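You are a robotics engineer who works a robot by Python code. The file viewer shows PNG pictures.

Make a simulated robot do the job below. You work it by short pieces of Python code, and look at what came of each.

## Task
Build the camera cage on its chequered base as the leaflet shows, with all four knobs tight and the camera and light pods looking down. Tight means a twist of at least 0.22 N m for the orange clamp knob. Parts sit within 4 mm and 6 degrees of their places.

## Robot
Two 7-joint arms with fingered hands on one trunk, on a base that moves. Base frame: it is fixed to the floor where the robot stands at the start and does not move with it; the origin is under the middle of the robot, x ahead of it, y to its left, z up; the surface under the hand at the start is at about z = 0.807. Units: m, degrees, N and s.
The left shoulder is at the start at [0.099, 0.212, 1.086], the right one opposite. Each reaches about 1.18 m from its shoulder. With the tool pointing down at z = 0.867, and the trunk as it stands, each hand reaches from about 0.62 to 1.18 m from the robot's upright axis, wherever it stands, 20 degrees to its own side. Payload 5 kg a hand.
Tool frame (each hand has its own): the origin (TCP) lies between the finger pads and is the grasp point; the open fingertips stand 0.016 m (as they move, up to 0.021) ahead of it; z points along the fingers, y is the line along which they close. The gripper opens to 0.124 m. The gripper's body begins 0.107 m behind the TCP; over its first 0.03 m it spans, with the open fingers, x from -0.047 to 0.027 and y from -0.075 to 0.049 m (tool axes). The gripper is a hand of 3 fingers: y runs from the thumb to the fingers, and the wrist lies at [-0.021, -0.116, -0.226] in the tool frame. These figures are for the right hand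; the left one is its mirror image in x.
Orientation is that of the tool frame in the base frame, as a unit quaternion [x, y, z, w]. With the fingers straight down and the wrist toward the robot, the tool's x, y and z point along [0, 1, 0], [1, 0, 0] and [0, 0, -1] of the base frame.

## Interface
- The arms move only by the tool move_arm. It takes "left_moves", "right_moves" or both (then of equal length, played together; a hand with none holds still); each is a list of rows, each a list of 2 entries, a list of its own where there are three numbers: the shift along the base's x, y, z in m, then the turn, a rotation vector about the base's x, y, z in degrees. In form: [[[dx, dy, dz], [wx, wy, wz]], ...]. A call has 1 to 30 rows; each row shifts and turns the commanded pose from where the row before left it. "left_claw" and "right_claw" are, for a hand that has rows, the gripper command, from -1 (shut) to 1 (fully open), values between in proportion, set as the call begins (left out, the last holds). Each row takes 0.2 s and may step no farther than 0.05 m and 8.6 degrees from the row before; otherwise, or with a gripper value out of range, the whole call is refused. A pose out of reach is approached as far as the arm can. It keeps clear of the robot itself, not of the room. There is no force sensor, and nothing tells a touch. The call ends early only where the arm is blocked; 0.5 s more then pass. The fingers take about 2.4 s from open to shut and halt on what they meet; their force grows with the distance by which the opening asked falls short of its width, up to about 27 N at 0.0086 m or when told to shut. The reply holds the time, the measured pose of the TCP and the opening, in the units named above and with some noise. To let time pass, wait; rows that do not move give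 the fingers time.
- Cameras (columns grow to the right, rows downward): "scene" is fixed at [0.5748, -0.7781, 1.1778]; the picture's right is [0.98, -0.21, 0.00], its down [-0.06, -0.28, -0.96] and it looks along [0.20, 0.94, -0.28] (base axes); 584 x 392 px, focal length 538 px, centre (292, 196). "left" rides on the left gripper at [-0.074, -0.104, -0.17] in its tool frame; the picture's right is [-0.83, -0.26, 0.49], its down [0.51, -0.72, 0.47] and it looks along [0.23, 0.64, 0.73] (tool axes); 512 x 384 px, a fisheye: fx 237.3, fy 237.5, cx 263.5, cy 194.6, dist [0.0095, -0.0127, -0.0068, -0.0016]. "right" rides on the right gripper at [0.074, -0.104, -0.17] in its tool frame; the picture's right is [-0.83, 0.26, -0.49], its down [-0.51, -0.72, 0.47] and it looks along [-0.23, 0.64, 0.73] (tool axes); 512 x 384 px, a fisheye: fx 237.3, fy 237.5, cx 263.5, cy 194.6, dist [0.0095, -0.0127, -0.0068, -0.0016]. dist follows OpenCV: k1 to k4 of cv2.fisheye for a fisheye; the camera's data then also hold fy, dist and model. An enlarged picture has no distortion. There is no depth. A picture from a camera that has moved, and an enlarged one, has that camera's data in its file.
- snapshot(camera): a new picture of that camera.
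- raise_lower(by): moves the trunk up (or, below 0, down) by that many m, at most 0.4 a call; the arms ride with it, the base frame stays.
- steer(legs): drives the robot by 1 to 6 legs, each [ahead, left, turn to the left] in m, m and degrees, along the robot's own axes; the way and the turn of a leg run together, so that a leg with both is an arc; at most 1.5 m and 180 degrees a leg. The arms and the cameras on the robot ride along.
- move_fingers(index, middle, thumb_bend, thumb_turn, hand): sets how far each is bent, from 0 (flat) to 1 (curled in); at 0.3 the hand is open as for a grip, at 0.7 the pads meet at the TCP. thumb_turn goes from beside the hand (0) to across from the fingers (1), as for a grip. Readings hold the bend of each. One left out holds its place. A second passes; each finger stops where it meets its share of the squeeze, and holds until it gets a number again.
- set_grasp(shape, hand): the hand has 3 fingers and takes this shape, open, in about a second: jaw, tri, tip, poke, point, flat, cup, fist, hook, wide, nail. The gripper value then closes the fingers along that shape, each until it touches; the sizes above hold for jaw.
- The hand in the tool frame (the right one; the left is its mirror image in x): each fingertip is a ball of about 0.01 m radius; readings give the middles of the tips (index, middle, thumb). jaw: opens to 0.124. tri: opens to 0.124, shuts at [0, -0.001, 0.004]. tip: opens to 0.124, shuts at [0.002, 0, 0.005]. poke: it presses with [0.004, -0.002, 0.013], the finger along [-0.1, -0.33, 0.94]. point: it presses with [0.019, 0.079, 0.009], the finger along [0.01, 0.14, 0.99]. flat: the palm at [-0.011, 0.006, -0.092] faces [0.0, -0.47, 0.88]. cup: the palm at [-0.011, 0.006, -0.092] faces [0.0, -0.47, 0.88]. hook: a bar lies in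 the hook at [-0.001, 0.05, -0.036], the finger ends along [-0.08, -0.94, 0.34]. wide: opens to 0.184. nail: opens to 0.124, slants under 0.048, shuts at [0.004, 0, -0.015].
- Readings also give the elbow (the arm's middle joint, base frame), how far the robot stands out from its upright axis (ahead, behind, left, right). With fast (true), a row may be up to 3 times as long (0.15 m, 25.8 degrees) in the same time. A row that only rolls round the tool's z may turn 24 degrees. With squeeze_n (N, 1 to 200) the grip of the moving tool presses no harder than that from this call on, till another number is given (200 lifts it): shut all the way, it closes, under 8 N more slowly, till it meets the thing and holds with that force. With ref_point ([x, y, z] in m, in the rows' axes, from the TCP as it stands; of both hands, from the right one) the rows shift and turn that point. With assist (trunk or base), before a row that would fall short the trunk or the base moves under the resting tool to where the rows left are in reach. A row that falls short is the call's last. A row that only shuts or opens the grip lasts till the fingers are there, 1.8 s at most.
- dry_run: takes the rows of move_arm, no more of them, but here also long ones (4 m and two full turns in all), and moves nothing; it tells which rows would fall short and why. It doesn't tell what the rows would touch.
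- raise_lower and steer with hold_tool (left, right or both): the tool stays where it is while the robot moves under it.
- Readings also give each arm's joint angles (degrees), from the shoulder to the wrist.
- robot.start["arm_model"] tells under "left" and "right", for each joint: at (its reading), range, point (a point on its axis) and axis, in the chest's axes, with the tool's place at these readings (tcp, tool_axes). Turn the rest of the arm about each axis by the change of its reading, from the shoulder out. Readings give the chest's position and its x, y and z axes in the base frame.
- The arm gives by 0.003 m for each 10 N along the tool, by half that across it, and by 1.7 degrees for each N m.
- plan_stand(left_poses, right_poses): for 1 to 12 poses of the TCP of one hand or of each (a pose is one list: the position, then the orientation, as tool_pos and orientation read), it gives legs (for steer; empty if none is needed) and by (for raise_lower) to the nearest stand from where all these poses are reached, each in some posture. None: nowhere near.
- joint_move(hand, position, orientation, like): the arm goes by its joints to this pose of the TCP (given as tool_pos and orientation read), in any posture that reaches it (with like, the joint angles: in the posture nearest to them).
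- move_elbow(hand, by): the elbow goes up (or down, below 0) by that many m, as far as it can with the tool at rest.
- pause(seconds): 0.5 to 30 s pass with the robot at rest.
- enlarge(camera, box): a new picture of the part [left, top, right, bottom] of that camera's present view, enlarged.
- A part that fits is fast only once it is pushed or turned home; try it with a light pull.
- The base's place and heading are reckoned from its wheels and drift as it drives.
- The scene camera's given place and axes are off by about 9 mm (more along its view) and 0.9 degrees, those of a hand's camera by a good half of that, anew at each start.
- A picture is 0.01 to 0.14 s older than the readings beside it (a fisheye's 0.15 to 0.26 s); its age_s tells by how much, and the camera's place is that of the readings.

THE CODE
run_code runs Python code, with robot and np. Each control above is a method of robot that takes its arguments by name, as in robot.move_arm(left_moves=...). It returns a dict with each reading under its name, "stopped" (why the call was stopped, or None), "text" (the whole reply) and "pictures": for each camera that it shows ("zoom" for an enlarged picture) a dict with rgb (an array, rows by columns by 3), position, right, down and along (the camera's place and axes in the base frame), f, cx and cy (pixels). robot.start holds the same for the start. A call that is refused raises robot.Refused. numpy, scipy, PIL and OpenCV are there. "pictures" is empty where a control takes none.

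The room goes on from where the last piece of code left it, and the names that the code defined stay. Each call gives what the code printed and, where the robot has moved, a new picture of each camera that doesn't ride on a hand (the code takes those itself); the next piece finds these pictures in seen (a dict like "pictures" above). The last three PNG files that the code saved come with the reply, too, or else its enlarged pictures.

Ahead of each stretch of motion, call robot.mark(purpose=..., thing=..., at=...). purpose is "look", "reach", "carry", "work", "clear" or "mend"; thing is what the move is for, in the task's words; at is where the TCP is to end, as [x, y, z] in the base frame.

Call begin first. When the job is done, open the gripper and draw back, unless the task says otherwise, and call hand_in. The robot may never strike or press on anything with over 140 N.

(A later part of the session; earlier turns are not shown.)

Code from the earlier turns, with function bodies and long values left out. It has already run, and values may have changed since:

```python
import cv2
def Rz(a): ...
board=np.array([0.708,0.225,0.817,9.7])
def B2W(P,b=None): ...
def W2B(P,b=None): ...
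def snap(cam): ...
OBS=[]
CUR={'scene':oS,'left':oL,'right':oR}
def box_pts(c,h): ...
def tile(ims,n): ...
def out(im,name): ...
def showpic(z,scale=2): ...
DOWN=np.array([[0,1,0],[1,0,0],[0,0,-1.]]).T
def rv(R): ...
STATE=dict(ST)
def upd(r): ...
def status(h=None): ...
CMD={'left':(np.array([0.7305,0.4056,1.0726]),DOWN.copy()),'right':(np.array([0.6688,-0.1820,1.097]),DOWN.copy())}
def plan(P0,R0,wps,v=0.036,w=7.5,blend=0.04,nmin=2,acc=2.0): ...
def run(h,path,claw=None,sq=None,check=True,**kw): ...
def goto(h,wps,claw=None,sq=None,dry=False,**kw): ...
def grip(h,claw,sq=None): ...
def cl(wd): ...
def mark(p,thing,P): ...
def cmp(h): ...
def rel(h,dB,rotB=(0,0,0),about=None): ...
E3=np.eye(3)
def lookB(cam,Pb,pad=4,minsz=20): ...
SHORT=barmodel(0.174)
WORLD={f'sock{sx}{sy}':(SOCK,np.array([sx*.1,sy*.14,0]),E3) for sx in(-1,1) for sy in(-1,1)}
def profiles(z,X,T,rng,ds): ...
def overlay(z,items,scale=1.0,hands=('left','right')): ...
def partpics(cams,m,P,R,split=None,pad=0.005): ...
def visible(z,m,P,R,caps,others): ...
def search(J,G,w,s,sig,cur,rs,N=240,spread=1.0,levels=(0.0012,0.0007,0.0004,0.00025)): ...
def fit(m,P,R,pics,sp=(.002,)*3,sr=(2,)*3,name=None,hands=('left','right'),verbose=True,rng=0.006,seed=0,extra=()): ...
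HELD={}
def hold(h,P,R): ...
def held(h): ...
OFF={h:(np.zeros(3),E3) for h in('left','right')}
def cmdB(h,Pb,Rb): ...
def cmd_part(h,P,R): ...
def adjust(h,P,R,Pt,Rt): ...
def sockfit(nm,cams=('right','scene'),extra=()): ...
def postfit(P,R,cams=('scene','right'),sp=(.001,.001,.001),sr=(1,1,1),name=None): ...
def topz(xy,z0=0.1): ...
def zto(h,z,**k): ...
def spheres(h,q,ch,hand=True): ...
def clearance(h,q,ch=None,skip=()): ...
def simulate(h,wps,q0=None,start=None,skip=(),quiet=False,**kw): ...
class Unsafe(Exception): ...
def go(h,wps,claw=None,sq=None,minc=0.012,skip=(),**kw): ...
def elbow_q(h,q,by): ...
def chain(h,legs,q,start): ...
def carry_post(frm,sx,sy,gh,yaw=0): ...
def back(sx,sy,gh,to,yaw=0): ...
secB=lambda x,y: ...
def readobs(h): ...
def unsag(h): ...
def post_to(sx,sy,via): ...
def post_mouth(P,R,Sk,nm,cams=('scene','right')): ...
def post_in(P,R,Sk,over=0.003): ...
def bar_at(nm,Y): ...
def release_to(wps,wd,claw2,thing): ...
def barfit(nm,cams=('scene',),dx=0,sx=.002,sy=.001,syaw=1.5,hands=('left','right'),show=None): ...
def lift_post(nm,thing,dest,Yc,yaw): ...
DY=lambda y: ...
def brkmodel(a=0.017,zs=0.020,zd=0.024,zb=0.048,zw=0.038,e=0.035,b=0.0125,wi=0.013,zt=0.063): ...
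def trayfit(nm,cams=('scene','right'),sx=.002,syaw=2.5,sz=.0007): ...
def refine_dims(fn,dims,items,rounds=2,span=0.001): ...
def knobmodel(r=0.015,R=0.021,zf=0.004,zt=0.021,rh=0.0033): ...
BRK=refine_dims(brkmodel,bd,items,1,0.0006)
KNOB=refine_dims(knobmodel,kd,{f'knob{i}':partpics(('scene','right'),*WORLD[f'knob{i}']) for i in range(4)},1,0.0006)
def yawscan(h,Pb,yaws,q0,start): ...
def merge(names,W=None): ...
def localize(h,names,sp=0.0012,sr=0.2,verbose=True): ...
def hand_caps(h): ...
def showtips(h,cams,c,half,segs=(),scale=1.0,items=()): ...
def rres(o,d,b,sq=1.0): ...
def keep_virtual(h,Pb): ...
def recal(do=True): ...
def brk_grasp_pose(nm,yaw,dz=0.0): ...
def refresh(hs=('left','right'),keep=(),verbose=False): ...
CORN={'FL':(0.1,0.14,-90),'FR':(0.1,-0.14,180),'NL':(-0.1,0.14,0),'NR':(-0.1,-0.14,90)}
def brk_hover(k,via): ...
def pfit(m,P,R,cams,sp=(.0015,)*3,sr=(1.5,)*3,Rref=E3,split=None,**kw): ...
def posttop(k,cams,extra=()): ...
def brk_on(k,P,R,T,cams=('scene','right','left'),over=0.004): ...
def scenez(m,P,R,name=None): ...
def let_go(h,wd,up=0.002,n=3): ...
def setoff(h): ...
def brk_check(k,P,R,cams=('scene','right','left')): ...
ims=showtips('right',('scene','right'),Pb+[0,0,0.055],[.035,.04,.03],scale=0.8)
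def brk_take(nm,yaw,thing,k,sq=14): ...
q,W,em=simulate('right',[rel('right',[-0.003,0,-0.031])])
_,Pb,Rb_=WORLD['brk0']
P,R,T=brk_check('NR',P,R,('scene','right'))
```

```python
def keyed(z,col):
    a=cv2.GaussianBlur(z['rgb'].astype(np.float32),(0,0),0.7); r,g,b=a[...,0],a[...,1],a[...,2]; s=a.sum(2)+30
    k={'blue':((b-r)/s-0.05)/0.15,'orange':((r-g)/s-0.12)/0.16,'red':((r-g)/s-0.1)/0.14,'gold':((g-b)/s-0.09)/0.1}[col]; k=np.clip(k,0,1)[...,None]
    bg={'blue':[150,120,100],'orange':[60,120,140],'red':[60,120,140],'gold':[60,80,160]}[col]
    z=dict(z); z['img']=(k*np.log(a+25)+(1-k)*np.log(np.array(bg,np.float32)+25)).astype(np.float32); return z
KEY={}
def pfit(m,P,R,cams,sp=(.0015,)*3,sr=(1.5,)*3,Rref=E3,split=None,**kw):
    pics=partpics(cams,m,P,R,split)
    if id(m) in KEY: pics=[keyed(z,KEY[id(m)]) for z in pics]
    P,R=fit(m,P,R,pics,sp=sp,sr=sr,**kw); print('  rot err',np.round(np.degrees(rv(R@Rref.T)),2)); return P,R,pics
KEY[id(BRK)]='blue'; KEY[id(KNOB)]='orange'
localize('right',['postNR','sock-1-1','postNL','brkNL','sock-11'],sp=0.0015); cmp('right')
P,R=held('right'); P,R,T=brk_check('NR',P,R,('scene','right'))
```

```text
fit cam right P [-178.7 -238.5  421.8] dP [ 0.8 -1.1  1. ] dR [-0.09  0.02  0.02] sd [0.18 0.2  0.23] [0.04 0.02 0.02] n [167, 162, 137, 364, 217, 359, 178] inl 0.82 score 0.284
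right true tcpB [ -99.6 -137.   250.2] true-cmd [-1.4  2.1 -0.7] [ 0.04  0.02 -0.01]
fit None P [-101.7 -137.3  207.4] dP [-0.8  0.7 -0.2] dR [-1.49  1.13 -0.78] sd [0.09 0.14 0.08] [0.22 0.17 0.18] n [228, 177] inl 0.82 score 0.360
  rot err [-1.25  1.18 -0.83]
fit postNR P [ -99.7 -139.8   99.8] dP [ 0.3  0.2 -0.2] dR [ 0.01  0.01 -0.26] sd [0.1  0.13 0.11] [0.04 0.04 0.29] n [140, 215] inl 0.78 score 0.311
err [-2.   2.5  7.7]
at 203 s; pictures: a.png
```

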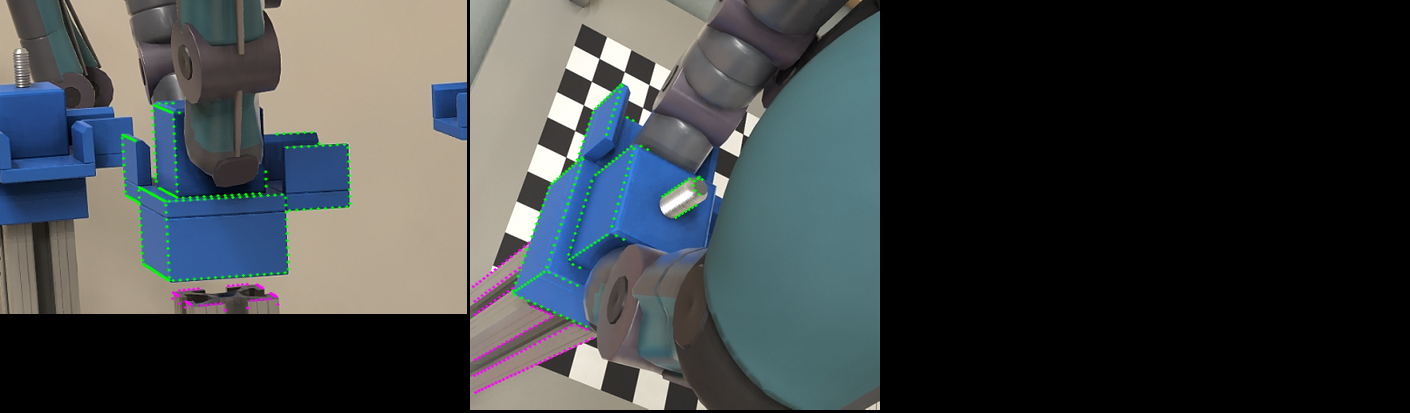

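```python
_refresh2=refresh
def statics(): return [k for k in WORLD if k.startswith(('post','sock','brk'))]
def refresh(hs=('left','right'),keep=(),verbose=False,loc=()):
    _refresh2(hs,keep,verbose)
    for h in hs:
        if len(CUR[h]['idx'])<20 and h in (loc or AUTOLOC) and not any(CUR[h] is o for o in OBS):
            try: localize(h,statics(),sp=0.0012,verbose=verbose)
            except Exception as e: print('loc failed',h,e)
AUTOLOC=('right',)
P,R,T,pics,ok=brk_on('NR',P,R,T,cams=('scene','right')); print(ok,STATE['right_fingertips'])
out(tile([overlay(z,[(BRK,P,R)],0.8) for z in pics],3),'a.png')
```

```text
right t 203.6 tcpB [ -97.1 -143.   248.7] read-cmd [-0.1 -0.4  3.4] [0.06 0.28 0.15] w 0.0211 elbowB [-0.35 -0.62  0.45] q [104  34 -85 101 106 -60 -36]
right no board: readings used
fit None P [ -99.8 -140.7  202.9] dP [-0.1 -0.9  1.1] dR [-0.1   0.15  0.22] sd [0.09 0.14 0.08] [0.22 0.17 0.19] n [227, 176] inl 0.77 score 0.349
  rot err [-0.1   0.15  0.22]
fit postNR P [ -99.6 -139.6   99.8] dP [ 0.4  0.4 -0.2] dR [-0.   -0.   -0.42] sd [0.12 0.18 0.14] [0.05 0.04 0.31] n [120, 191] inl 0.84 score 0.306
err [-0.2 -1.1  3.1]
right t 206.1 tcpB [ -97.1 -141.7  225.7] read-cmd [-0.2 -0.1  5.6] [ 0.4   0.15 -0.09] w 0.0216 elbowB [-0.36 -0.61  0.44] q [102  34 -85 101 104 -58 -36]
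right no board: readings used
fit None P [ -99.4 -139.6  182.4] dP [ 0.2  0.  -0.4] dR [-0.05 -0.13 -0.54] sd [0.1  0.15 0.09] [0.23 0.17 0.17] n [227, 178] inl 0.82 score 0.370
  rot err [-0.05 -0.13 -0.54]
rel post top [  0.2   0.  -17.4] [[0.0027, 0.0196, 0.0051], [-0.0127, -0.0032, -0.0715], [-0.0002, -0.0197, 0.0023]]
True [[0.0027, 0.0196, 0.0051], [-0.0127, -0.0032, -0.0715], [-0.0002, -0.0197, 0.0023]]
at 207 s; pictures: scene, a.png
```

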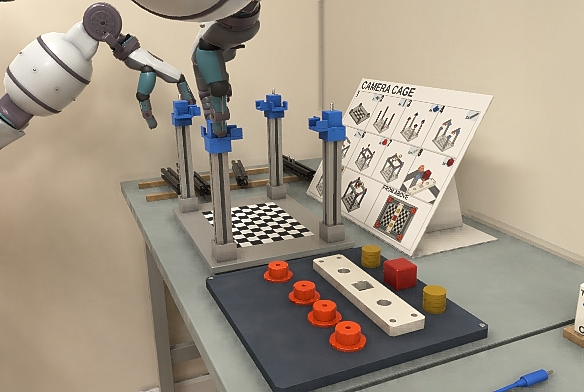

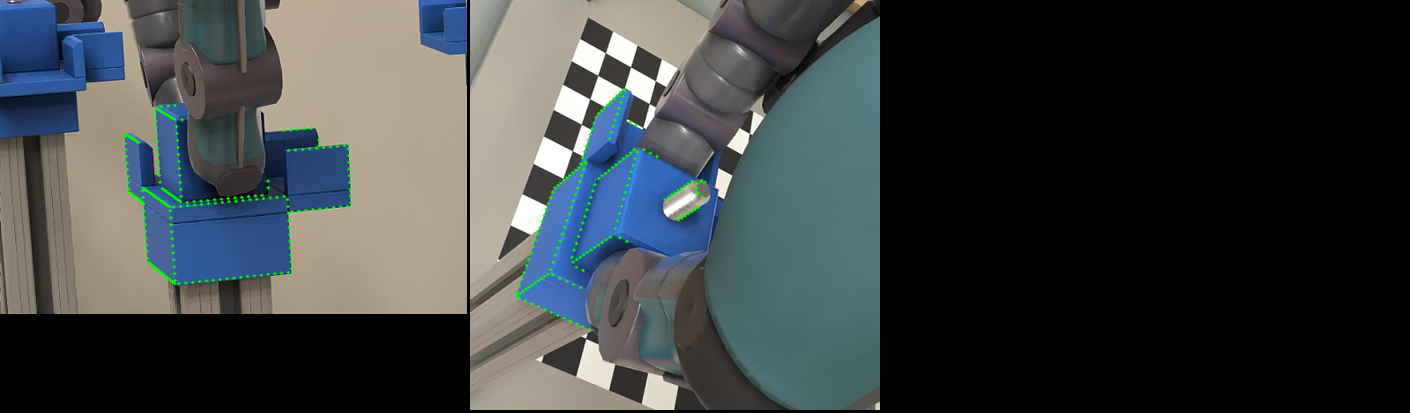

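```python
mark('clear','fourth corner bracket',B2W([-0.04,-0.37,0.32])); let_go('right',0.038)
WORLD['brkNR']=(BRK,np.array([-0.1,-0.14,0.182]),Rz(90))
go('right',[rel('right',[0,0,0.06]),cmdB('right',[-0.04,-0.37,0.32],DY(45))])
refresh(keep=('right',),verbose=True)
for k in CORN:
    P,R,pics=pfit(*WORLD['brk'+k],('scene','left','right'),Rref=Rz(CORN[k][2]),name='brk'+k,sp=(.0007,)*3,sr=(.5,.5,1.5)); WORLD['brk'+k]=(BRK,P,R)
WORLD['s2']=(SHORT,np.array([0.072,0.354,0.0122]),Rz(-7))
ims=[]
for nm in('s1','L1','s2','L2'):
    pc=barfit(nm,('scene','left'),sx=.003,sy=.002,syaw=2.5); ims+=[overlay(z,[WORLD[nm]],0.7) for z in pc]
out(tile(ims,4),'a.png'); out(showpic(snap('right'),1.5),'b.png')
```

```text
right t 207.7 tcpB [ -96.8 -141.4  223.3] read-cmd [0.1 0.2 1.2] [ 0.4   0.15 -0.2 ] w 0.0344 elbowB [-0.36 -0.62  0.44] q [102  34 -85 101 104 -58 -36]
 sim 10 rows q [112  52 -86 101  96 -58  -6] err 0.0000 margin 41 elbow [-0.47 -0.72  0.5 ] [('brkNR', (0.059, 'hand')), ('postNR', (0.102, 'hand')), ('brkFR', (0.155, 'hand'))]
right t 210.2 tcpB [ -37.2 -372.   318.7] read-cmd [ 1.1 -0.9 -0.5] [ 0.24  0.22 -0.1 ] w 0.0381 elbowB [-0.47 -0.72  0.5 ] q [112  52 -86 101  96 -58  -7]
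left board n 21 rms mrad 0.083 d-CAL mm [0.08 1.65 0.46] deg [-0.099  0.046  0.055]
right board n 46 rms mrad 0.112 d-CAL mm [-1.9  -0.99 -0.42] deg [-0.033 -0.111  0.007]
fit brkFL P [100.3 139.8 182.1] dP [ 0.3 -0.2  0.1] dR [-0.13  0.28 -0.29] sd [0.09 0.11 0.05] [0.14 0.13 0.15] n [332, 319, 339] inl 0.70 score 0.310
  rot err [-0.13  0.28 -0.29]
fit brkFR P [  99.7 -140.   182.3] dP [-0.3  0.   0.3] dR [-0.11  0.26  1.29] sd [0.12 0.14 0.09] [0.18 0.16 0.16] n [300, 315] inl 0.72 score 0.320
  rot err [-0.11  0.26  1.29]
fit brkNL P [-99.7 140.  182.3] dP [ 0.3 -0.   0.3] dR [-0.05 -0.29 -0.31] sd [0.08 0.13 0.06] [0.15 0.13 0.13] n [308, 317, 328] inl 0.61 score 0.276
  rot err [-0.05 -0.29 -0.31]
fit brkNR P [ -99.3 -139.8  182.3] dP [0.7 0.2 0.3] dR [-0.11 -0.15 -0.37] sd [0.07 0.15 0.08] [0.2  0.12 0.12] n [295, 323] inl 0.77 score 0.348
  rot err [-0.11 -0.15 -0.37]
fit s1 P [-91.6 350.8  11.9] dP [ 2.7 -1.  -0.3] dR [-0.02 -0.01  2.01] sd [0.07 0.25 0.11] [0.04 0.1  0.05] n [267, 219] inl 0.72 score 0.272
  yaw 2.91
fit L1 P [-45.2 351.2  12.1] dP [-0.3 -1.  -0.1] dR [-0.01 -0.01 -0.07] sd [0.1  0.41 0.13] [0.04 0.1  0.04] n [224, 267] inl 0.65 score 0.249
  yaw 1.07
fit s2 P [ 78.6 354.1  11.6] dP [ 6.6  0.1 -0.6] dR [ 0.01 -0.02 -4.55] sd [0.07 0.12 0.1 ] [0.04 0.09 0.05] n [232, 173] inl 0.80 score 0.283
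  yaw -11.55
fit L2 P [224.9 358.1  12.1] dP [ 2.5  2.7 -0.1] dR [ 0.02  0.01 -0.46] sd [0.25 0.15 0.14] [0.05 0.1  0.11] n [306, 276] inl 0.54 score 0.215
  yaw 1.39
at 211 s; pictures: scene, a.png, b.png
```

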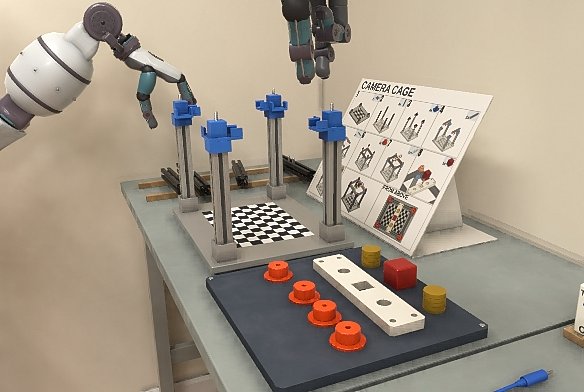

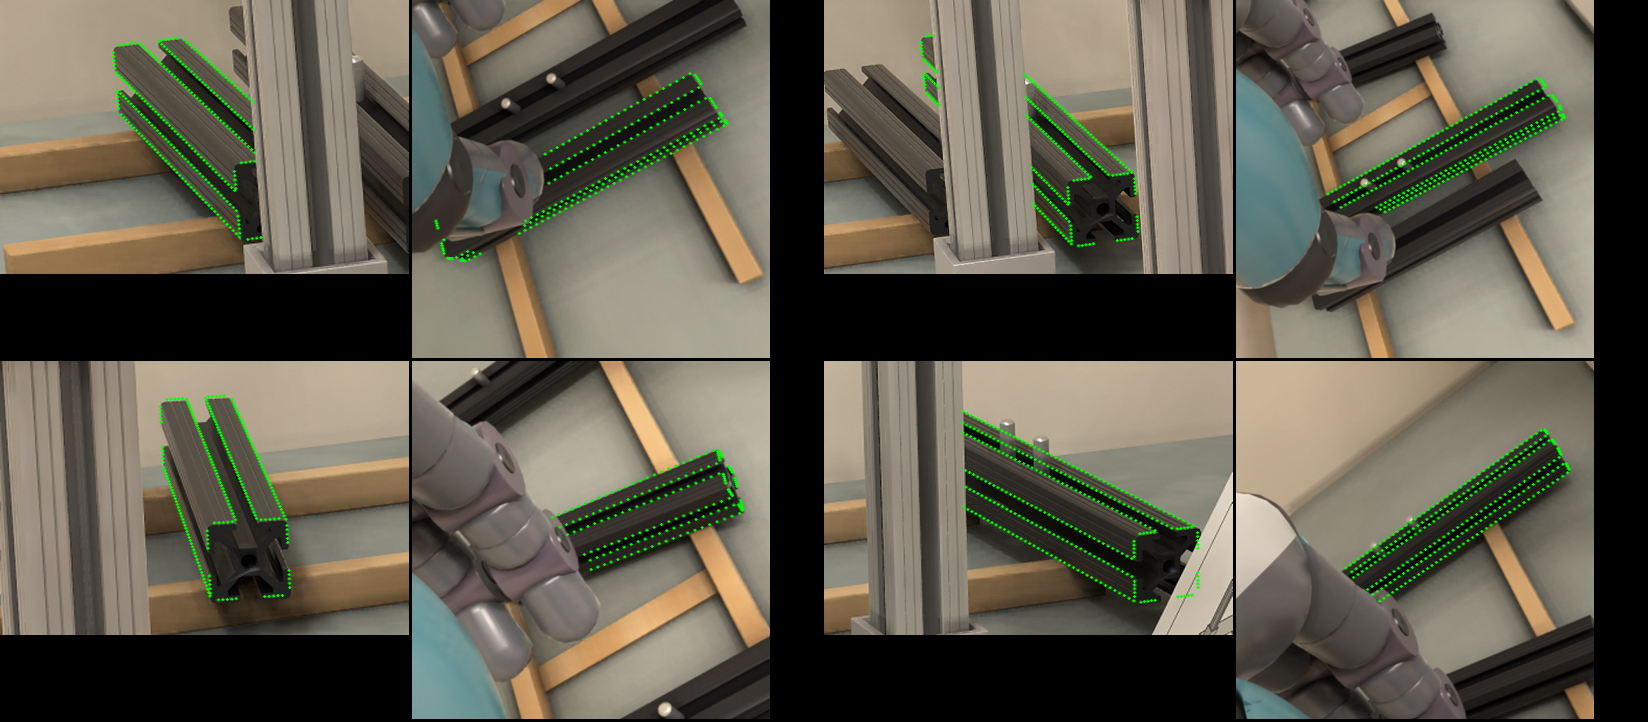

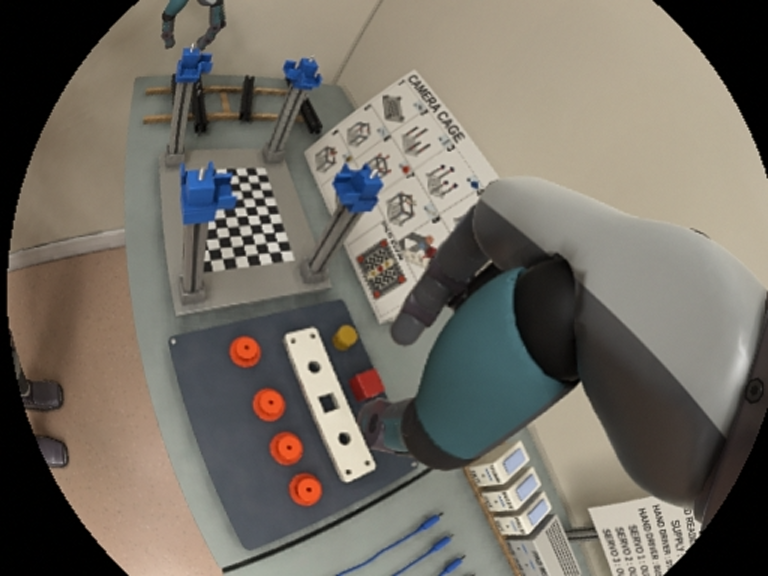

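```python
c,Rb_=bar_at('s1',0.348); mark('reach','first short bar',B2W([c[0]-0.012,c[1],0.018]))
tx=c[0]+0.0125+0.0008-0.017   # finger pads 0.8 mm off the far face, jaw 34 mm
go('left',[cmdB('left',[tx,c[1],0.08],Rz(2)@DOWN),cmdB('left',[tx,c[1],0.046],Rz(2)@DOWN)],claw=cl(0.034))
refresh(['left'],verbose=True,loc=('left',)); cmp('left'); print(c)
out(tile(showtips('left',('scene','left'),np.array([c[0],c[1],0.035]),[.045,.02,.025],segs=secB(c[0],c[1])+secB(bar_at('L1',c[1])[0][0],c[1]),scale=1.1),2),'a.png')
```

```text
sim 5 rows q [ 16  28  27 115  31 -83   1] err 0.0000 margin 21 elbow [-0.61  0.34  0.08] [('s1', (0.085, 'hand')), ('L1', (0.087, 'hand')), ('wall', (0.09, 'elbow'))]
left t 212.0 tcpB [-92.  346.8  45.7] read-cmd [ 2.9 -0.5  0.7] [-0.06  0.3   0.04] w 0.0347 elbowB [-0.61  0.36  0.09] q [ 15  31  25 115  33 -82   4]
left board n 15 rms mrad 0.121 d-CAL mm [-1.12  0.93 -0.23] deg [-0.017 -0.117  0.007]
fit cam left P [-191.6  270.8  216.7] dP [ 0.8  0.9 -0. ] dR [-0.01  0.03 -0.17] sd [0.11 0.26 0.2 ] [0.04 0.03 0.04] n [162, 124, 132, 214, 857] inl 0.64 score 0.230
left true tcpB [-93.5 347.4  46. ] true-cmd [1.3 0.1 0.9] [-0.03  0.19  0.2 ]
[-0.0914  0.348   0.0122]
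tips [[-67.0, 340.9, 41.3], [-66.8, 364.0, 41.1], [-121.7, 345.3, 43.7]]
at 213 s; pictures: scene, a.png
```

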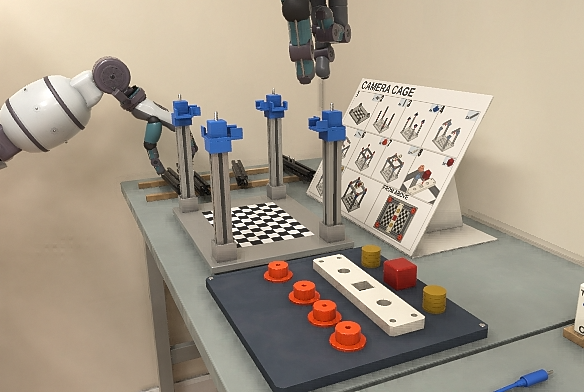

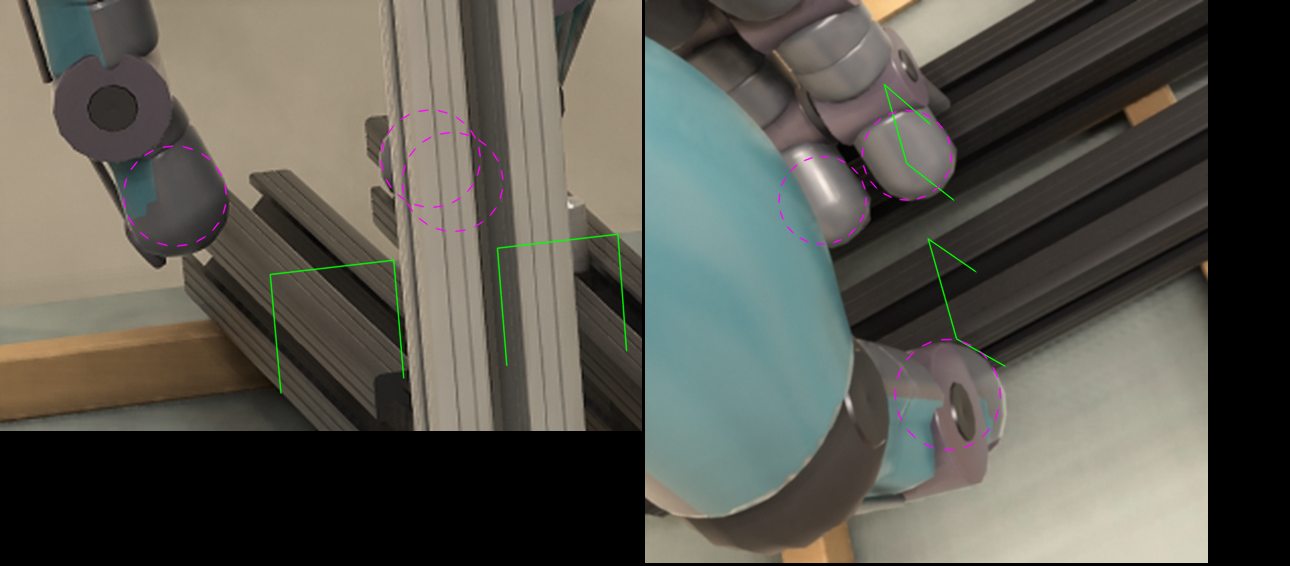

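```python
goto('left',[rel('left',[-0.0013,0,-0.007]),rel('left',[-0.0013,0,-0.0145]),rel('left',[-0.016,0,-0.0155])],v=0.006,blend=0.002)
WORLD['s1']=(SHORT,WORLD['s1'][1]+[-0.013,0,0],WORLD['s1'][2]); refresh(['left'],loc=('left',)); barfit('s1',('scene','left'),sx=.003,syaw=3); cmp('left')
def bar_grasp(nm,Y=None,z=0.0168,off=0.0005):
    mm,P,R=WORLD[nm]; c,_=bar_at(nm,P[1]-0.003 if Y is None else Y); return cmdB('left',np.r_[c[:2],z]+R[:,0]*off,R@DOWN)
g=bar_grasp('s1',0.348); print(np.round((g[0]-CMD['left'][0])@Rz(board[3])*1000,1))
goto('left',[(np.r_[g[0][:2],CMD['left'][0][2]-0.001],g[1]),g],claw=cl(0.032),v=0.006,w=2,blend=0.002)
def lift_bar(nm,thing,dest,up=0.06):
    dz=(STATE['left_tool_pos']-CMD['left'][0])[2]-OFF['left'][0][2]; assert abs(dz)<0.003,dz
    grip('left',-1,sq=200); print(STATE['left_fingertips']); assert 0.014<STATE['left_grip_width']<0.028
    mm,P,R=WORLD.pop(nm); mark('carry',thing,B2W(dest))
    goto('left',[rel('left',[0,0,up])],v=0.025); refresh(['left'],loc=('left',)); cmp('left')
    P=P+[0,0,up]; pics=partpics(['left'],mm,P,R,2)+partpics(['scene'],mm,P,R)
    P,R=fit(mm,P,R,pics,sp=(.002,.0015,.0015),sr=(1,2,1.5),rng=0.007); print(np.degrees(rv(R))); hold('left',P,R); print(HELD['left'][0],STATE['left_fingertips'])
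    out(tile([overlay(z,[(mm,P,R)],0.8) for z in pics],3),'a.png'); return P,R
P,R=lift_bar('s1','first short bar',[0,-0.14,0.222])
```

```text
left t 214.4 tcpB [-108.5  348.2   29.7] read-cmd [2.4 0.8 0.2] [-0.06  0.3   0.04] w 0.0354 elbowB [-0.63  0.35  0.08] q [ 12  29  26 115  32 -80   2]
fit s1 P [-106.4  352.4   11.7] dP [-1.8  1.6 -0.5] dR [ 0.   -0.01 -2.4 ] sd [0.07 0.12 0.1 ] [0.04 0.1  0.06] n [272, 167] inl 0.73 score 0.276
  yaw 0.51
left true tcpB [-110.2  347.3   30. ] true-cmd [ 0.6 -0.1  0.4] [-0.04  0.14  0.23]
[  4.4   0.7 -13.2]
left t 216.2 tcpB [-106.   348.4   17.5] read-cmd [0.4 0.3 1.1] [ 0.02 -0.11  0.13] w 0.0307 elbowB [-0.64  0.35  0.08] q [ 12  29  26 114  33 -78   1]
left t 217.2 tcpB [-105.8  348.3   17. ] read-cmd [0.6 0.3 0.6] [ 0.02 -0.11 -0.03] w 0.0209 elbowB [-0.64  0.35  0.08] q [ 12  29  26 114  33 -78   0]
[[-0.0083, 0.0188, 0.0052], [0.016, 0.0217, 0.0043], [0.0004, -0.02, 0.003]]
left t 218.5 tcpB [-106.7  347.7   76.6] read-cmd [-0.2 -0.4  0.2] [ 0.02 -0.11 -0.03] w 0.0202 elbowB [-0.61  0.37  0.09] q [ 14  32  28 118  35 -84   3]
left true tcpB [-106.2  348.9   77. ] true-cmd [0.2 0.8 0.6] [ 0.01 -0.2   0.1 ]
fit None P [-106.4  353.6   71.9] dP [-0.1  1.2 -0.3] dR [-0.32  0.56 -0.51] sd [0.07 0.09 0.11] [0.07 0.3  0.05] n [140, 61, 235] inl 0.81 score 0.327
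[-0.3126  0.5648 -0.0047]
[ 0.0047 -0.0002  0.0051] [[-0.0072, 0.0199, 0.0045], [0.0155, 0.0192, 0.0037], [0.0004, -0.02, 0.003]]
at 219 s; pictures: scene, a.png
```

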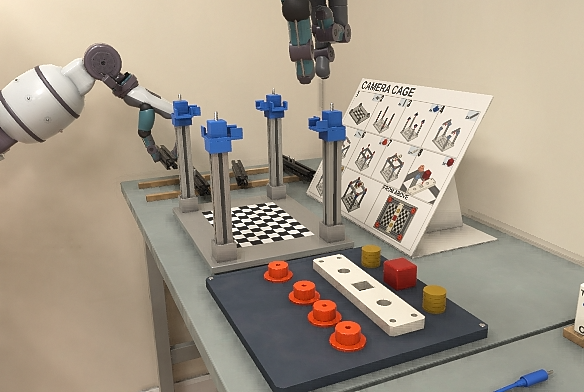

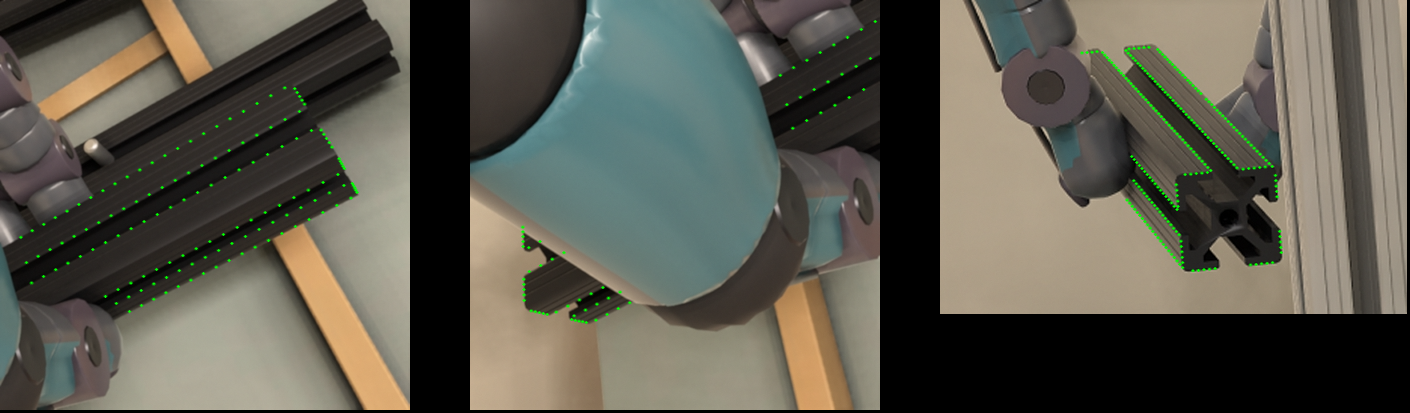

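```python
ZB=0.217
def bar_target(k1,k2,cams,extra=()):
    ps=[]
    for k in(k1,k2):
        mm,P0,R0=WORLD['brk'+k]; pics=[keyed(z,'blue') for z in partpics(cams,mm,P0,R0)]
        P,R=fit(mm,P0,R0,pics,sp=(.0008,.0008,.0004),sr=(.3,.3,.7),name='brk'+k,rng=0.004,extra=extra,verbose=False); ps.append(P+R@[0,0,0.0222+0.0125])
    d=ps[1]-ps[0]; print('  cradles',np.round(np.array(ps)*1000,1).tolist(),'span %.1f'%(1000*np.linalg.norm(d)))
    return (ps[0]+ps[1])/2,Rz(np.degrees(np.arctan2(-d[0],d[1])))
def bar_measure(mm,P,R,ks,cams,sp=(.0015,)*3,sr=(1.5,)*3):
    pics=[]
    for cam in cams: pics+=partpics([cam],mm,P,R,1 if (cam=='scene' and abs(R[1,1])>0.7) else 2)
    P,R=fit(mm,P,R,pics,sp=sp,sr=sr,rng=0.006); Pt,Rt=bar_target(*ks,cams,[(mm,P,R)])
    print('  err',np.round((P-Pt)*1000,1),'rot',np.round(np.degrees(rv(R@Rt.T)),2)); return P,R,Pt,Rt,pics
def bar_hover(c,yaw,via):
    go('left',via+[cmd_part('left',np.r_[c,0.275],Rz(yaw)),cmd_part('left',np.r_[c,0.248],Rz(yaw))])
    refresh(verbose=True,loc=('left','right')); return held('left')
P,R=bar_hover([0,-0.14],-90,[cmdB('left',[-0.09,0.34,0.27],DY(-5)),cmdB('left',[-0.03,0.1,0.31],DY(-50))])
CAMS=('scene','left','right'); P,R,Pt,Rt,pics=bar_measure(SHORT,P,R,('NR','FR'),CAMS)
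out(tile([overlay(z,[(SHORT,P,R),WORLD['brkNR'],WORLD['brkFR']],0.8) for z in pics],3),'a.png')
```

```text
sim 22 rows q [ 69  22 -25  95  71 -99 -35] err 0.0000 margin 15 elbow [-0.27  0.21  0.22] [('brkNL', (0.011, 'fore')), ('wall', (0.024, 'elbow')), ('postNL', (0.05, 'fore'))]
Traceback (most recent call last):
  File "code97", line 18, in <module>
    P,R=bar_hover([0,-0.14],-90,[cmdB('left',[-0.09,0.34,0.27],DY(-5)),cmdB('left',[-0.03,0.1,0.31],DY(-50))])
        ~~~~~~~~~^^^^^^^^^^^^^^^^^^^^^^^^^^^^^^^^^^^^^^^^^^^^^^^^^^^^^^^^^^^^^^^^^^^^^^^^^^^^^^^^^^^^^^^^^^^^^
  File "code97", line 16, in bar_hover
    go('left',via+[cmd_part('left',np.r_[c,0.275],Rz(yaw)),cmd_part('left',np.r_[c,0.248],Rz(yaw))])
    ~~^^^^^^^^^^^^^^^^^^^^^^^^^^^^^^^^^^^^^^^^^^^^^^^^^^^^^^^^^^^^^^^^^^^^^^^^^^^^^^^^^^^^^^^^^^^^^^
  File "code49", line 14, in go
    if any(d<(0.035 if n=='wall' else minc) for n,(d,p) in W): raise Unsafe(str(W[:3]))
                                                               ^^^^^^^^^^^^^^^^^^^^^^^^
Unsafe: [('brkNL', (0.011, 'fore')), ('wall', (0.024, 'elbow')), ('postNL', (0.05, 'fore'))]
at 219 s; pictures: none, as the robot has not moved
```

```python
for yaw in (-90,90):
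    print('yaw',yaw)
    w=[cmdB('left',[-0.075,0.30,0.16],DY(0)),cmdB('left',[-0.05,0.29,0.285],DY(yaw*0.1)),cmdB('left',[-0.01,0.05,0.31],DY(yaw*0.55)),cmd_part('left',np.r_[0,-0.14,0.29],Rz(yaw))]
    q,W,em=simulate('left',w)
    for by in (0,0.05,0.08):
        q2=elbow_q('left',q,by); print(' by',by)
        chain('left',[[cmd_part('left',np.r_[0,-0.14,0.215],Rz(yaw))],[w[-1],cmdB('left',[0.05,0.2,0.3],DY(yaw*0.3)),cmdB('left',[0.078,0.3,0.22],DY(-11)),cmdB('left',[0.078,0.35,0.018],DY(-11))]],q2,w[-1])
```

```text
yaw -90
 sim 20 rows q [  72   21  -24   95   72 -102  -33] err 0.0000 margin 13 elbow [-0.25  0.2   0.24] [('brkNL', (0.029, 'fore')), ('wall', (0.047, 'elbow')), ('postNL', (0.057, 'elbow'))]
 by 0
 sim 4 rows q [ 66  21 -24  95  68 -99 -38] err 0.0000 margin 13 elbow [-0.28  0.2   0.2 ] [('brkNL', (-0.004, 'fore')), ('postNL', (0.033, 'fore')), ('brkNR', (0.062, 'hand'))]
 sim 23 rows q [ 37  36  10  85  40 -72 -13] err 0.0000 margin 13 elbow [-0.46  0.36  0.14] [('brkNL', (0.005, 'fore')), ('postNL', (0.038, 'fore')), ('s2', (0.058, 'hand'))]
 by 0.05
 sim 4 rows q [ 72  30 -37  95  79 -88 -35] err 0.0000 margin 24 elbow [-0.27  0.26  0.25] [('brkNL', (0.023, 'fore')), ('brkNR', (0.062, 'hand')), ('postNL', (0.063, 'fore'))]
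 sim 23 rows q [ 38  56 -15  85  55 -56   4] err 0.0000 margin 24 elbow [-0.47  0.47  0.24] [('wall', (-0.015, 'elbow')), ('brkNL', (0.029, 'fore')), ('s2', (0.058, 'hand'))]
 by 0.08
 sim 4 rows q [ 76  34 -45  95  83 -82 -34] err 0.0000 margin 29 elbow [-0.26  0.29  0.28] [('brkNL', (0.045, 'fore')), ('brkNR', (0.062, 'hand')), ('brkFR', (0.07, 'hand'))]
 sim 23 rows q [ 46  65 -33  85  62 -47  11] err 0.0000 margin 30 elbow [-0.46  0.5   0.31] [('wall', (-0.044, 'elbow')), ('brkNL', (0.054, 'fore')), ('s2', (0.058, 'hand'))]
yaw 90
 sim 21 rows q [ 124   18 -108   84   93 -115  161] err 0.0052 margin 0 elbow [-0.18  0.14  0.6 ] [('wall', (0.036, 'elbow')), ('other arm', (0.053, '')), ('brkNL', (0.103, 'hand'))]
 by 0
 sim 4 rows q [ 118   18 -107   84   88 -113  162] err 0.0000 margin 0 elbow [-0.17  0.14  0.54] [('other arm', (0.02, '')), ('brkFR', (0.062, 'hand')), ('brkNR', (0.069, 'hand'))]
 sim 24 rows q [ 101   72 -109   85   73  -27   25] err 0.0000 margin 1 elbow [-0.4   0.51  0.45] [('wall', (-0.06, 'elbow')), ('other arm', (0.025, '')), ('s2', (0.058, 'hand'))]
 by 0.05
 sim 4 rows q [ 125   15 -119   84   97 -104  162] err 0.0000 margin 8 elbow [-0.18  0.12  0.6 ] [('other arm', (0.02, '')), ('brkFR', (0.062, 'hand')), ('brkNR', (0.069, 'hand'))]
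 sim 24 rows q [ 113   71 -125   85   75  -22   28] err 0.0000 margin 8 elbow [-0.39  0.51  0.48] [('wall', (-0.056, 'elbow')), ('other arm', (0.025, '')), ('s2', (0.058, 'hand'))]
 by 0.08
 sim 4 rows q [ 130   13 -126   84  103  -99  161] err 0.0000 margin 11 elbow [-0.19  0.1   0.63] [('other arm', (0.02, '')), ('brkFR', (0.062, 'hand')), ('brkNR', (0.069, 'hand'))]
 sim 24 rows q [ 118   69 -133   85   76  -20   29] err 0.0000 margin 11 elbow [-0.38  0.5   0.5 ] [('wall', (-0.053, 'elbow')), ('other arm', (0.025, '')), ('s2', (0.058, 'hand'))]
at 219 s; pictures: none, as the robot has not moved
```

```python
yaw=-90
go('left',[cmdB('left',[-0.075,0.30,0.16],DY(0)),cmdB('left',[-0.05,0.29,0.285],DY(yaw*0.1)),cmdB('left',[-0.01,0.05,0.31],DY(yaw*0.55)),cmd_part('left',np.r_[0,-0.14,0.29],Rz(yaw))])
r=upd(robot.move_elbow(hand='left',by=0.055)); status('left')
go('left',[cmd_part('left',np.r_[0,-0.14,0.248],Rz(yaw))],v=0.02); refresh(verbose=True,loc=('left','right')); P,R=held('left')
CAMS=('scene','left','right'); P,R,Pt,Rt,pics=bar_measure(SHORT,P,R,('NR','FR'),CAMS)
out(tile([overlay(z,[(SHORT,P,R),WORLD['brkNR'],WORLD['brkFR']],0.8) for z in pics],3),'a.png')
```

```text
sim 20 rows q [  72   21  -24   95   72 -102  -33] err 0.0000 margin 13 elbow [-0.25  0.2   0.24] [('brkNL', (0.029, 'fore')), ('wall', (0.047, 'elbow')), ('postNL', (0.057, 'elbow'))]
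left t 223.4 tcpB [  -5.5 -142.9  295.2] read-cmd [-0.5 -1.9  0.8] [ 0.07 -0.23 -0.07] w 0.0202 elbowB [-0.25  0.21  0.26] q [ 74  24 -28  95  75 -99 -32]
left tcpB [  -5.5 -143.3  295. ] w 0.0189 elbowB [-0.243  0.265  0.299] q [79.2, 31.4, -39.4, 94.7, 83.3, -89.6, -30.7]
t 224.5 stopped None chest [0.0329, -0.001, 1.3149] xyh [-0.0026, -0.0003, -0.0] out [0.792, 0.26, 0.538, 0.651]
 sim 4 rows q [ 76  32 -40  95  82 -87 -33] err 0.0000 margin 26 elbow [-0.25  0.27  0.28] [('brkNL', (0.047, 'fore')), ('postNL', (0.09, 'fore')), ('brkNR', (0.09, 'hand'))]
left t 225.6 tcpB [  -4.3 -142.1  252.1] read-cmd [ 0.7 -1.1 -0.3] [-0.04 -0.22 -0.08] w 0.0188 elbowB [-0.25  0.27  0.28] q [ 77  32 -41  95  82 -87 -32]
left board n 42 rms mrad 0.073 d-CAL mm [0.27 0.31 0.1 ] deg [ 0.115 -0.006 -0.023]
right board n 42 rms mrad 0.109 d-CAL mm [-2.25 -1.23 -0.7 ] deg [-0.02  -0.151  0.053]
fit None P [  -1.3 -142.2  247.8] dP [-1.1  1.   0. ] dR [-0.34  0.33 -1.5 ] sd [0.07 0.06 0.04] [0.23 0.04 0.06] n [112, 83, 140, 53, 147, 70] inl 0.74 score 0.303
  cradles [[-99.5, -140.1, 217.3], [99.8, -140.0, 217.1]] span 199.3
  err [-1.4 -2.2 30.6] rot [-0.33  0.31 -1.47]
at 226 s; pictures: scene, a.png
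```

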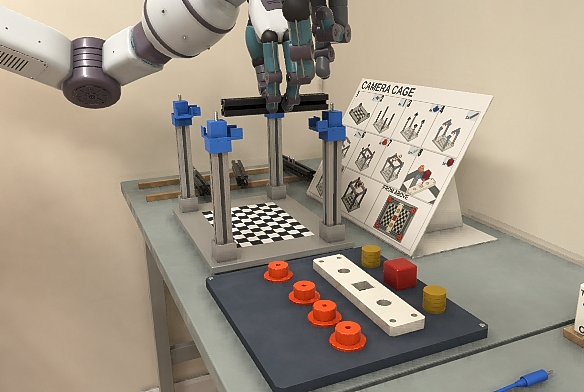

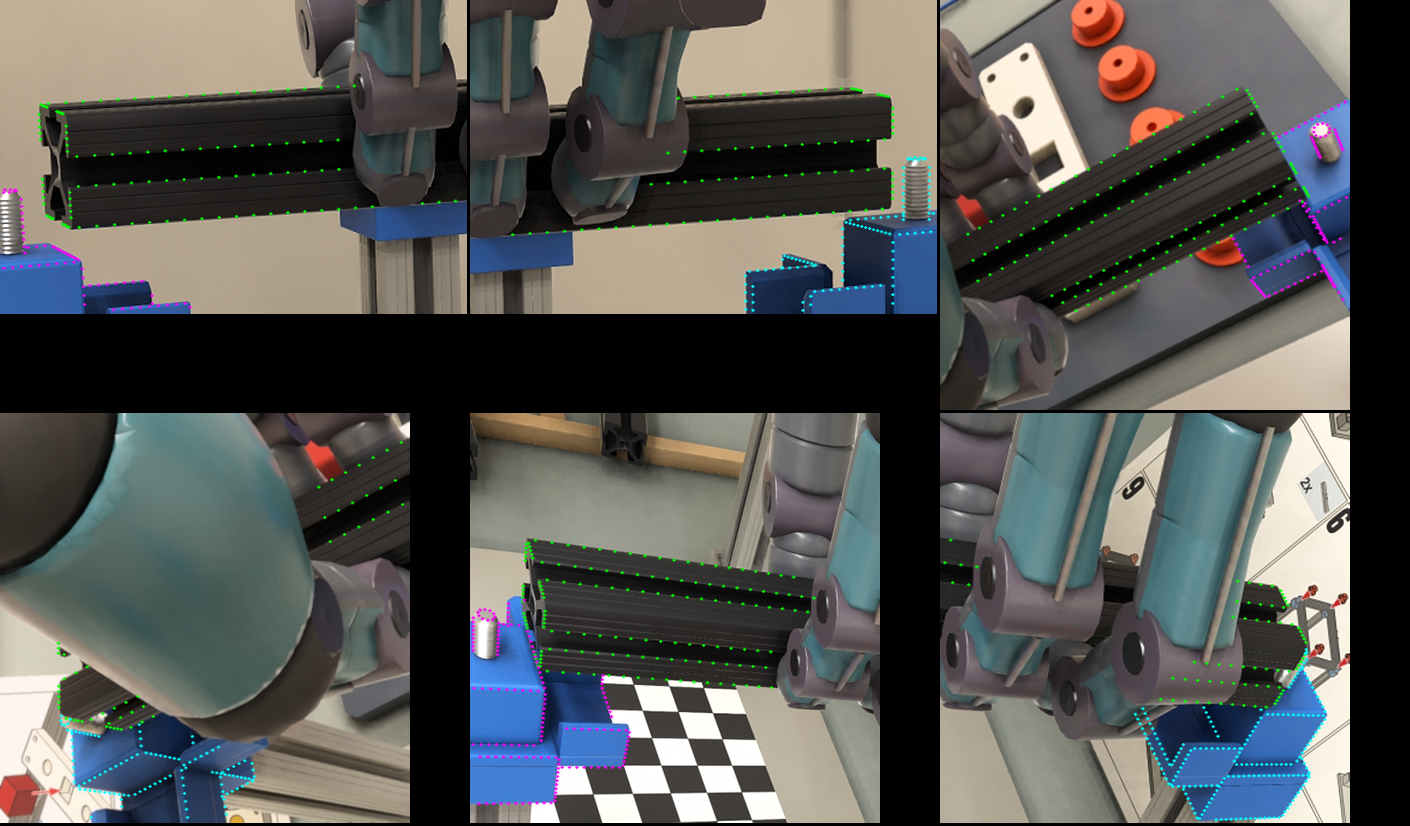

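```python
def bar_mouth(mm,P,R,Pt,Rt,ks,cams):
    tg=Pt+[0,0,0.0255]; go('left',[adjust('left',P,R,tg,Rt)],v=0.005,w=1.5); refresh(loc=('left','right'))
    return bar_measure(mm,tg,Rt,ks,cams,sp=(.001,)*3,sr=(.7,)*3)
def endviews(mm,P,R,cams,scale=0.7):
    L=mm.p[:,1].max(); ims=[]
    for s in(-1,1):
        for cam in cams:
            z=lookB(cam,box_pts(P+R@[0,s*L,-0.008],[.02,.02,.018]))
            if z is not None: ims.append(showpic(z,scale))
    return ims
P,R,Pt,Rt,pics=bar_mouth(SHORT,P,R,Pt,Rt,('NR','FR'),CAMS)
out(tile(endviews(SHORT,P,R,('scene','right')),2),'a.png')
```

```text
sim 3 rows q [ 76  33 -41  95  81 -86 -31] err 0.0000 margin 28 elbow [-0.26  0.28  0.28] [('brkNL', (0.049, 'fore')), ('brkNR', (0.086, 'hand')), ('brkFR', (0.09, 'hand'))]
left t 227.0 tcpB [  -1.6 -140.5  248.7] read-cmd [ 2.  -1.5  1.4] [-0.04 -0.04 -0.05] w 0.0189 elbowB [-0.26  0.27  0.28] q [ 76  32 -41  95  81 -86 -32]
fit None P [  -0.  -139.   242.8] dP [-0.2  1.   0.1] dR [0.17 0.31 0.96] sd [0.06 0.06 0.04] [0.23 0.04 0.06] n [148, 81, 138, 56, 149, 67] inl 0.79 score 0.295
  cradles [[-99.5, -140.0, 217.3], [99.7, -140.0, 217.2]] span 199.2
  err [-0.1  1.  25.6] rot [0.17 0.31 0.97]
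at 227 s; pictures: scene, a.png
```

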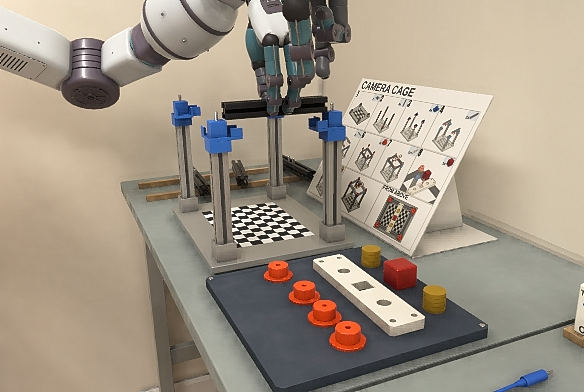

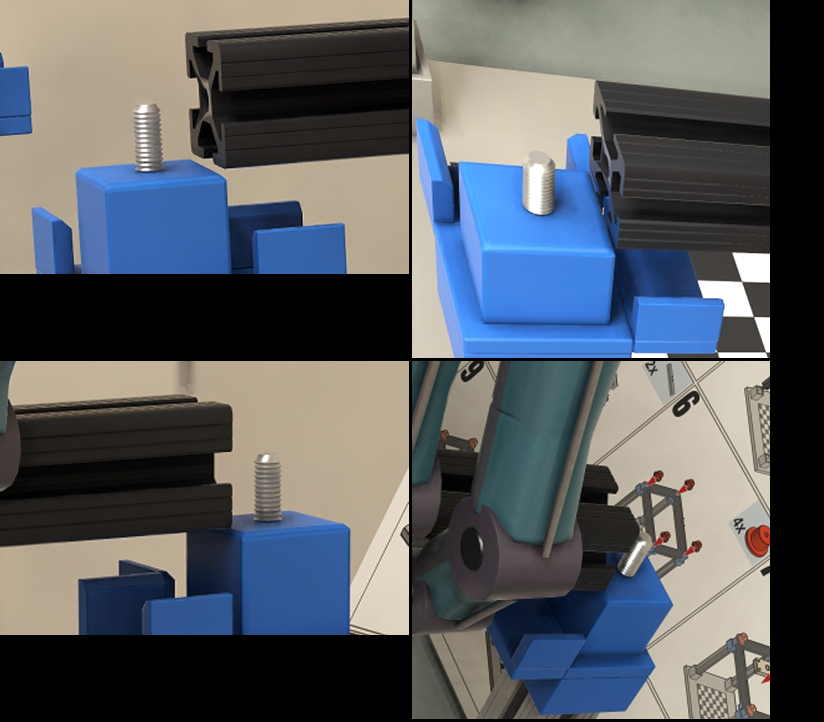

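```python
A=adjust('left',P,R,Pt+[0.0004,0,0.025],Rt); E=(A[0]+[0,0,-0.0095],A[1])
run('left',plan(*CMD['left'],[A],v=0.003,nmin=2)+plan(*A,[E],v=0.003)); refresh(loc=('left','right'))
P,R,Pt,Rt,pics=bar_measure(SHORT,Pt+[0,0,0.016],Rt,('NR','FR'),CAMS,sp=(.001,.001,.003),sr=(1,2,1))
out(tile(endviews(SHORT,P,R,('scene',)),2),'a.png')
```

```text
left t 229.0 tcpB [  -0.4 -140.2  236.9] read-cmd [ 2.6 -0.3 -0.3] [-0.11  0.06  0.23] w 0.0188 elbowB [-0.26  0.28  0.28] q [ 76  32 -41  95  81 -86 -33]
fit None P [   1.2 -139.2  232.7] dP [ 1.1  0.8 -0.6] dR [-0.2   0.04  0.35] sd [0.06 0.06 0.04] [0.23 0.04 0.06] n [134, 101, 138, 57, 138, 67] inl 0.77 score 0.289
  cradles [[-99.5, -139.7, 217.1], [100.5, -139.9, 217.1]] span 200.0
  err [ 0.7  0.6 15.5] rot [-0.2   0.04  0.41]
at 229 s; pictures: scene, a.png
```

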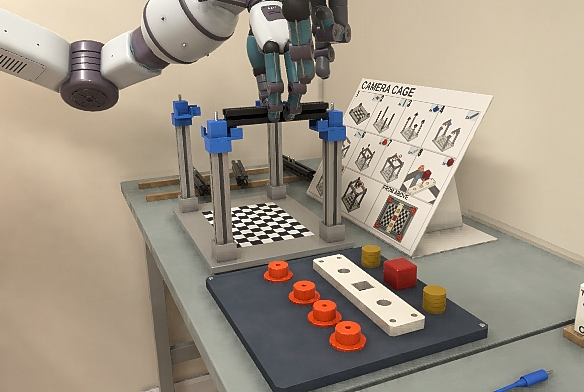

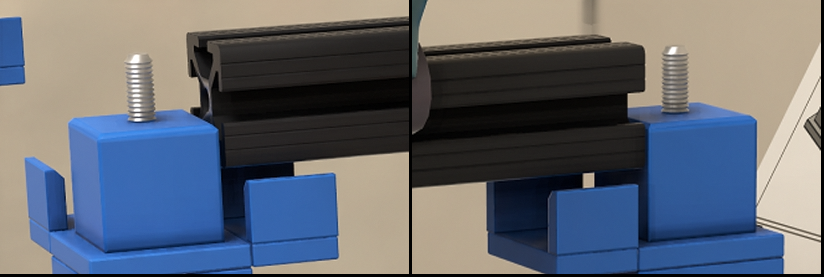

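```python
def bar_down(mm,P,R,Pt,Rt,ks,cams,over=0.003):
    e=(P-Pt)[2]; A=adjust('left',P,R,Pt+[0,0,e-0.001],Rt); E=(A[0]+[0,0,-(e-0.001)-over],A[1])
    q,W,em=simulate('left',[A,E]); assert W[0][1][0]>0.01
    run('left',plan(*CMD['left'],[A],v=0.003,nmin=2)+plan(*A,[E],v=0.005,acc=3)); refresh(loc=('left','right'))
    r=bar_measure(mm,Pt+[0,0,0.0005],Rt,ks,cams,sp=(.001,.001,.003),sr=(1,2,1))
    out(tile(endviews(mm,r[0],r[1],('scene','right')),4),'a.png'); return r
P,R,Pt,Rt,pics=bar_down(SHORT,P,R,Pt,Rt,('NR','FR'),CAMS)
```

```text
sim 2 rows q [ 74  32 -41  95  81 -85 -34] err 0.0000 margin 30 elbow [-0.26  0.28  0.27] [('brkNL', (0.035, 'fore')), ('brkNR', (0.062, 'hand')), ('brkFR', (0.069, 'hand'))]
left t 231.6 tcpB [  -3.9 -139.5  222. ] read-cmd [-0.1  1.   3.3] [-0.09 -0.04 -0.05] w 0.0189 elbowB [-0.26  0.28  0.27] q [ 74  32 -41  94  81 -85 -34]
fit None P [  -0.2 -139.6  217.5] dP [-0.7  0.2 -0.2] dR [0.14 0.08 0.29] sd [0.07 0.07 0.04] [0.26 0.04 0.06] n [117, 93, 124, 47, 120, 56] inl 0.85 score 0.283
  cradles [[-99.7, -140.2, 217.3], [100.6, -139.8, 217.2]] span 200.2
  err [-0.7  0.4  0.2] rot [0.14 0.08 0.11]
at 232 s; pictures: scene, a.png
```

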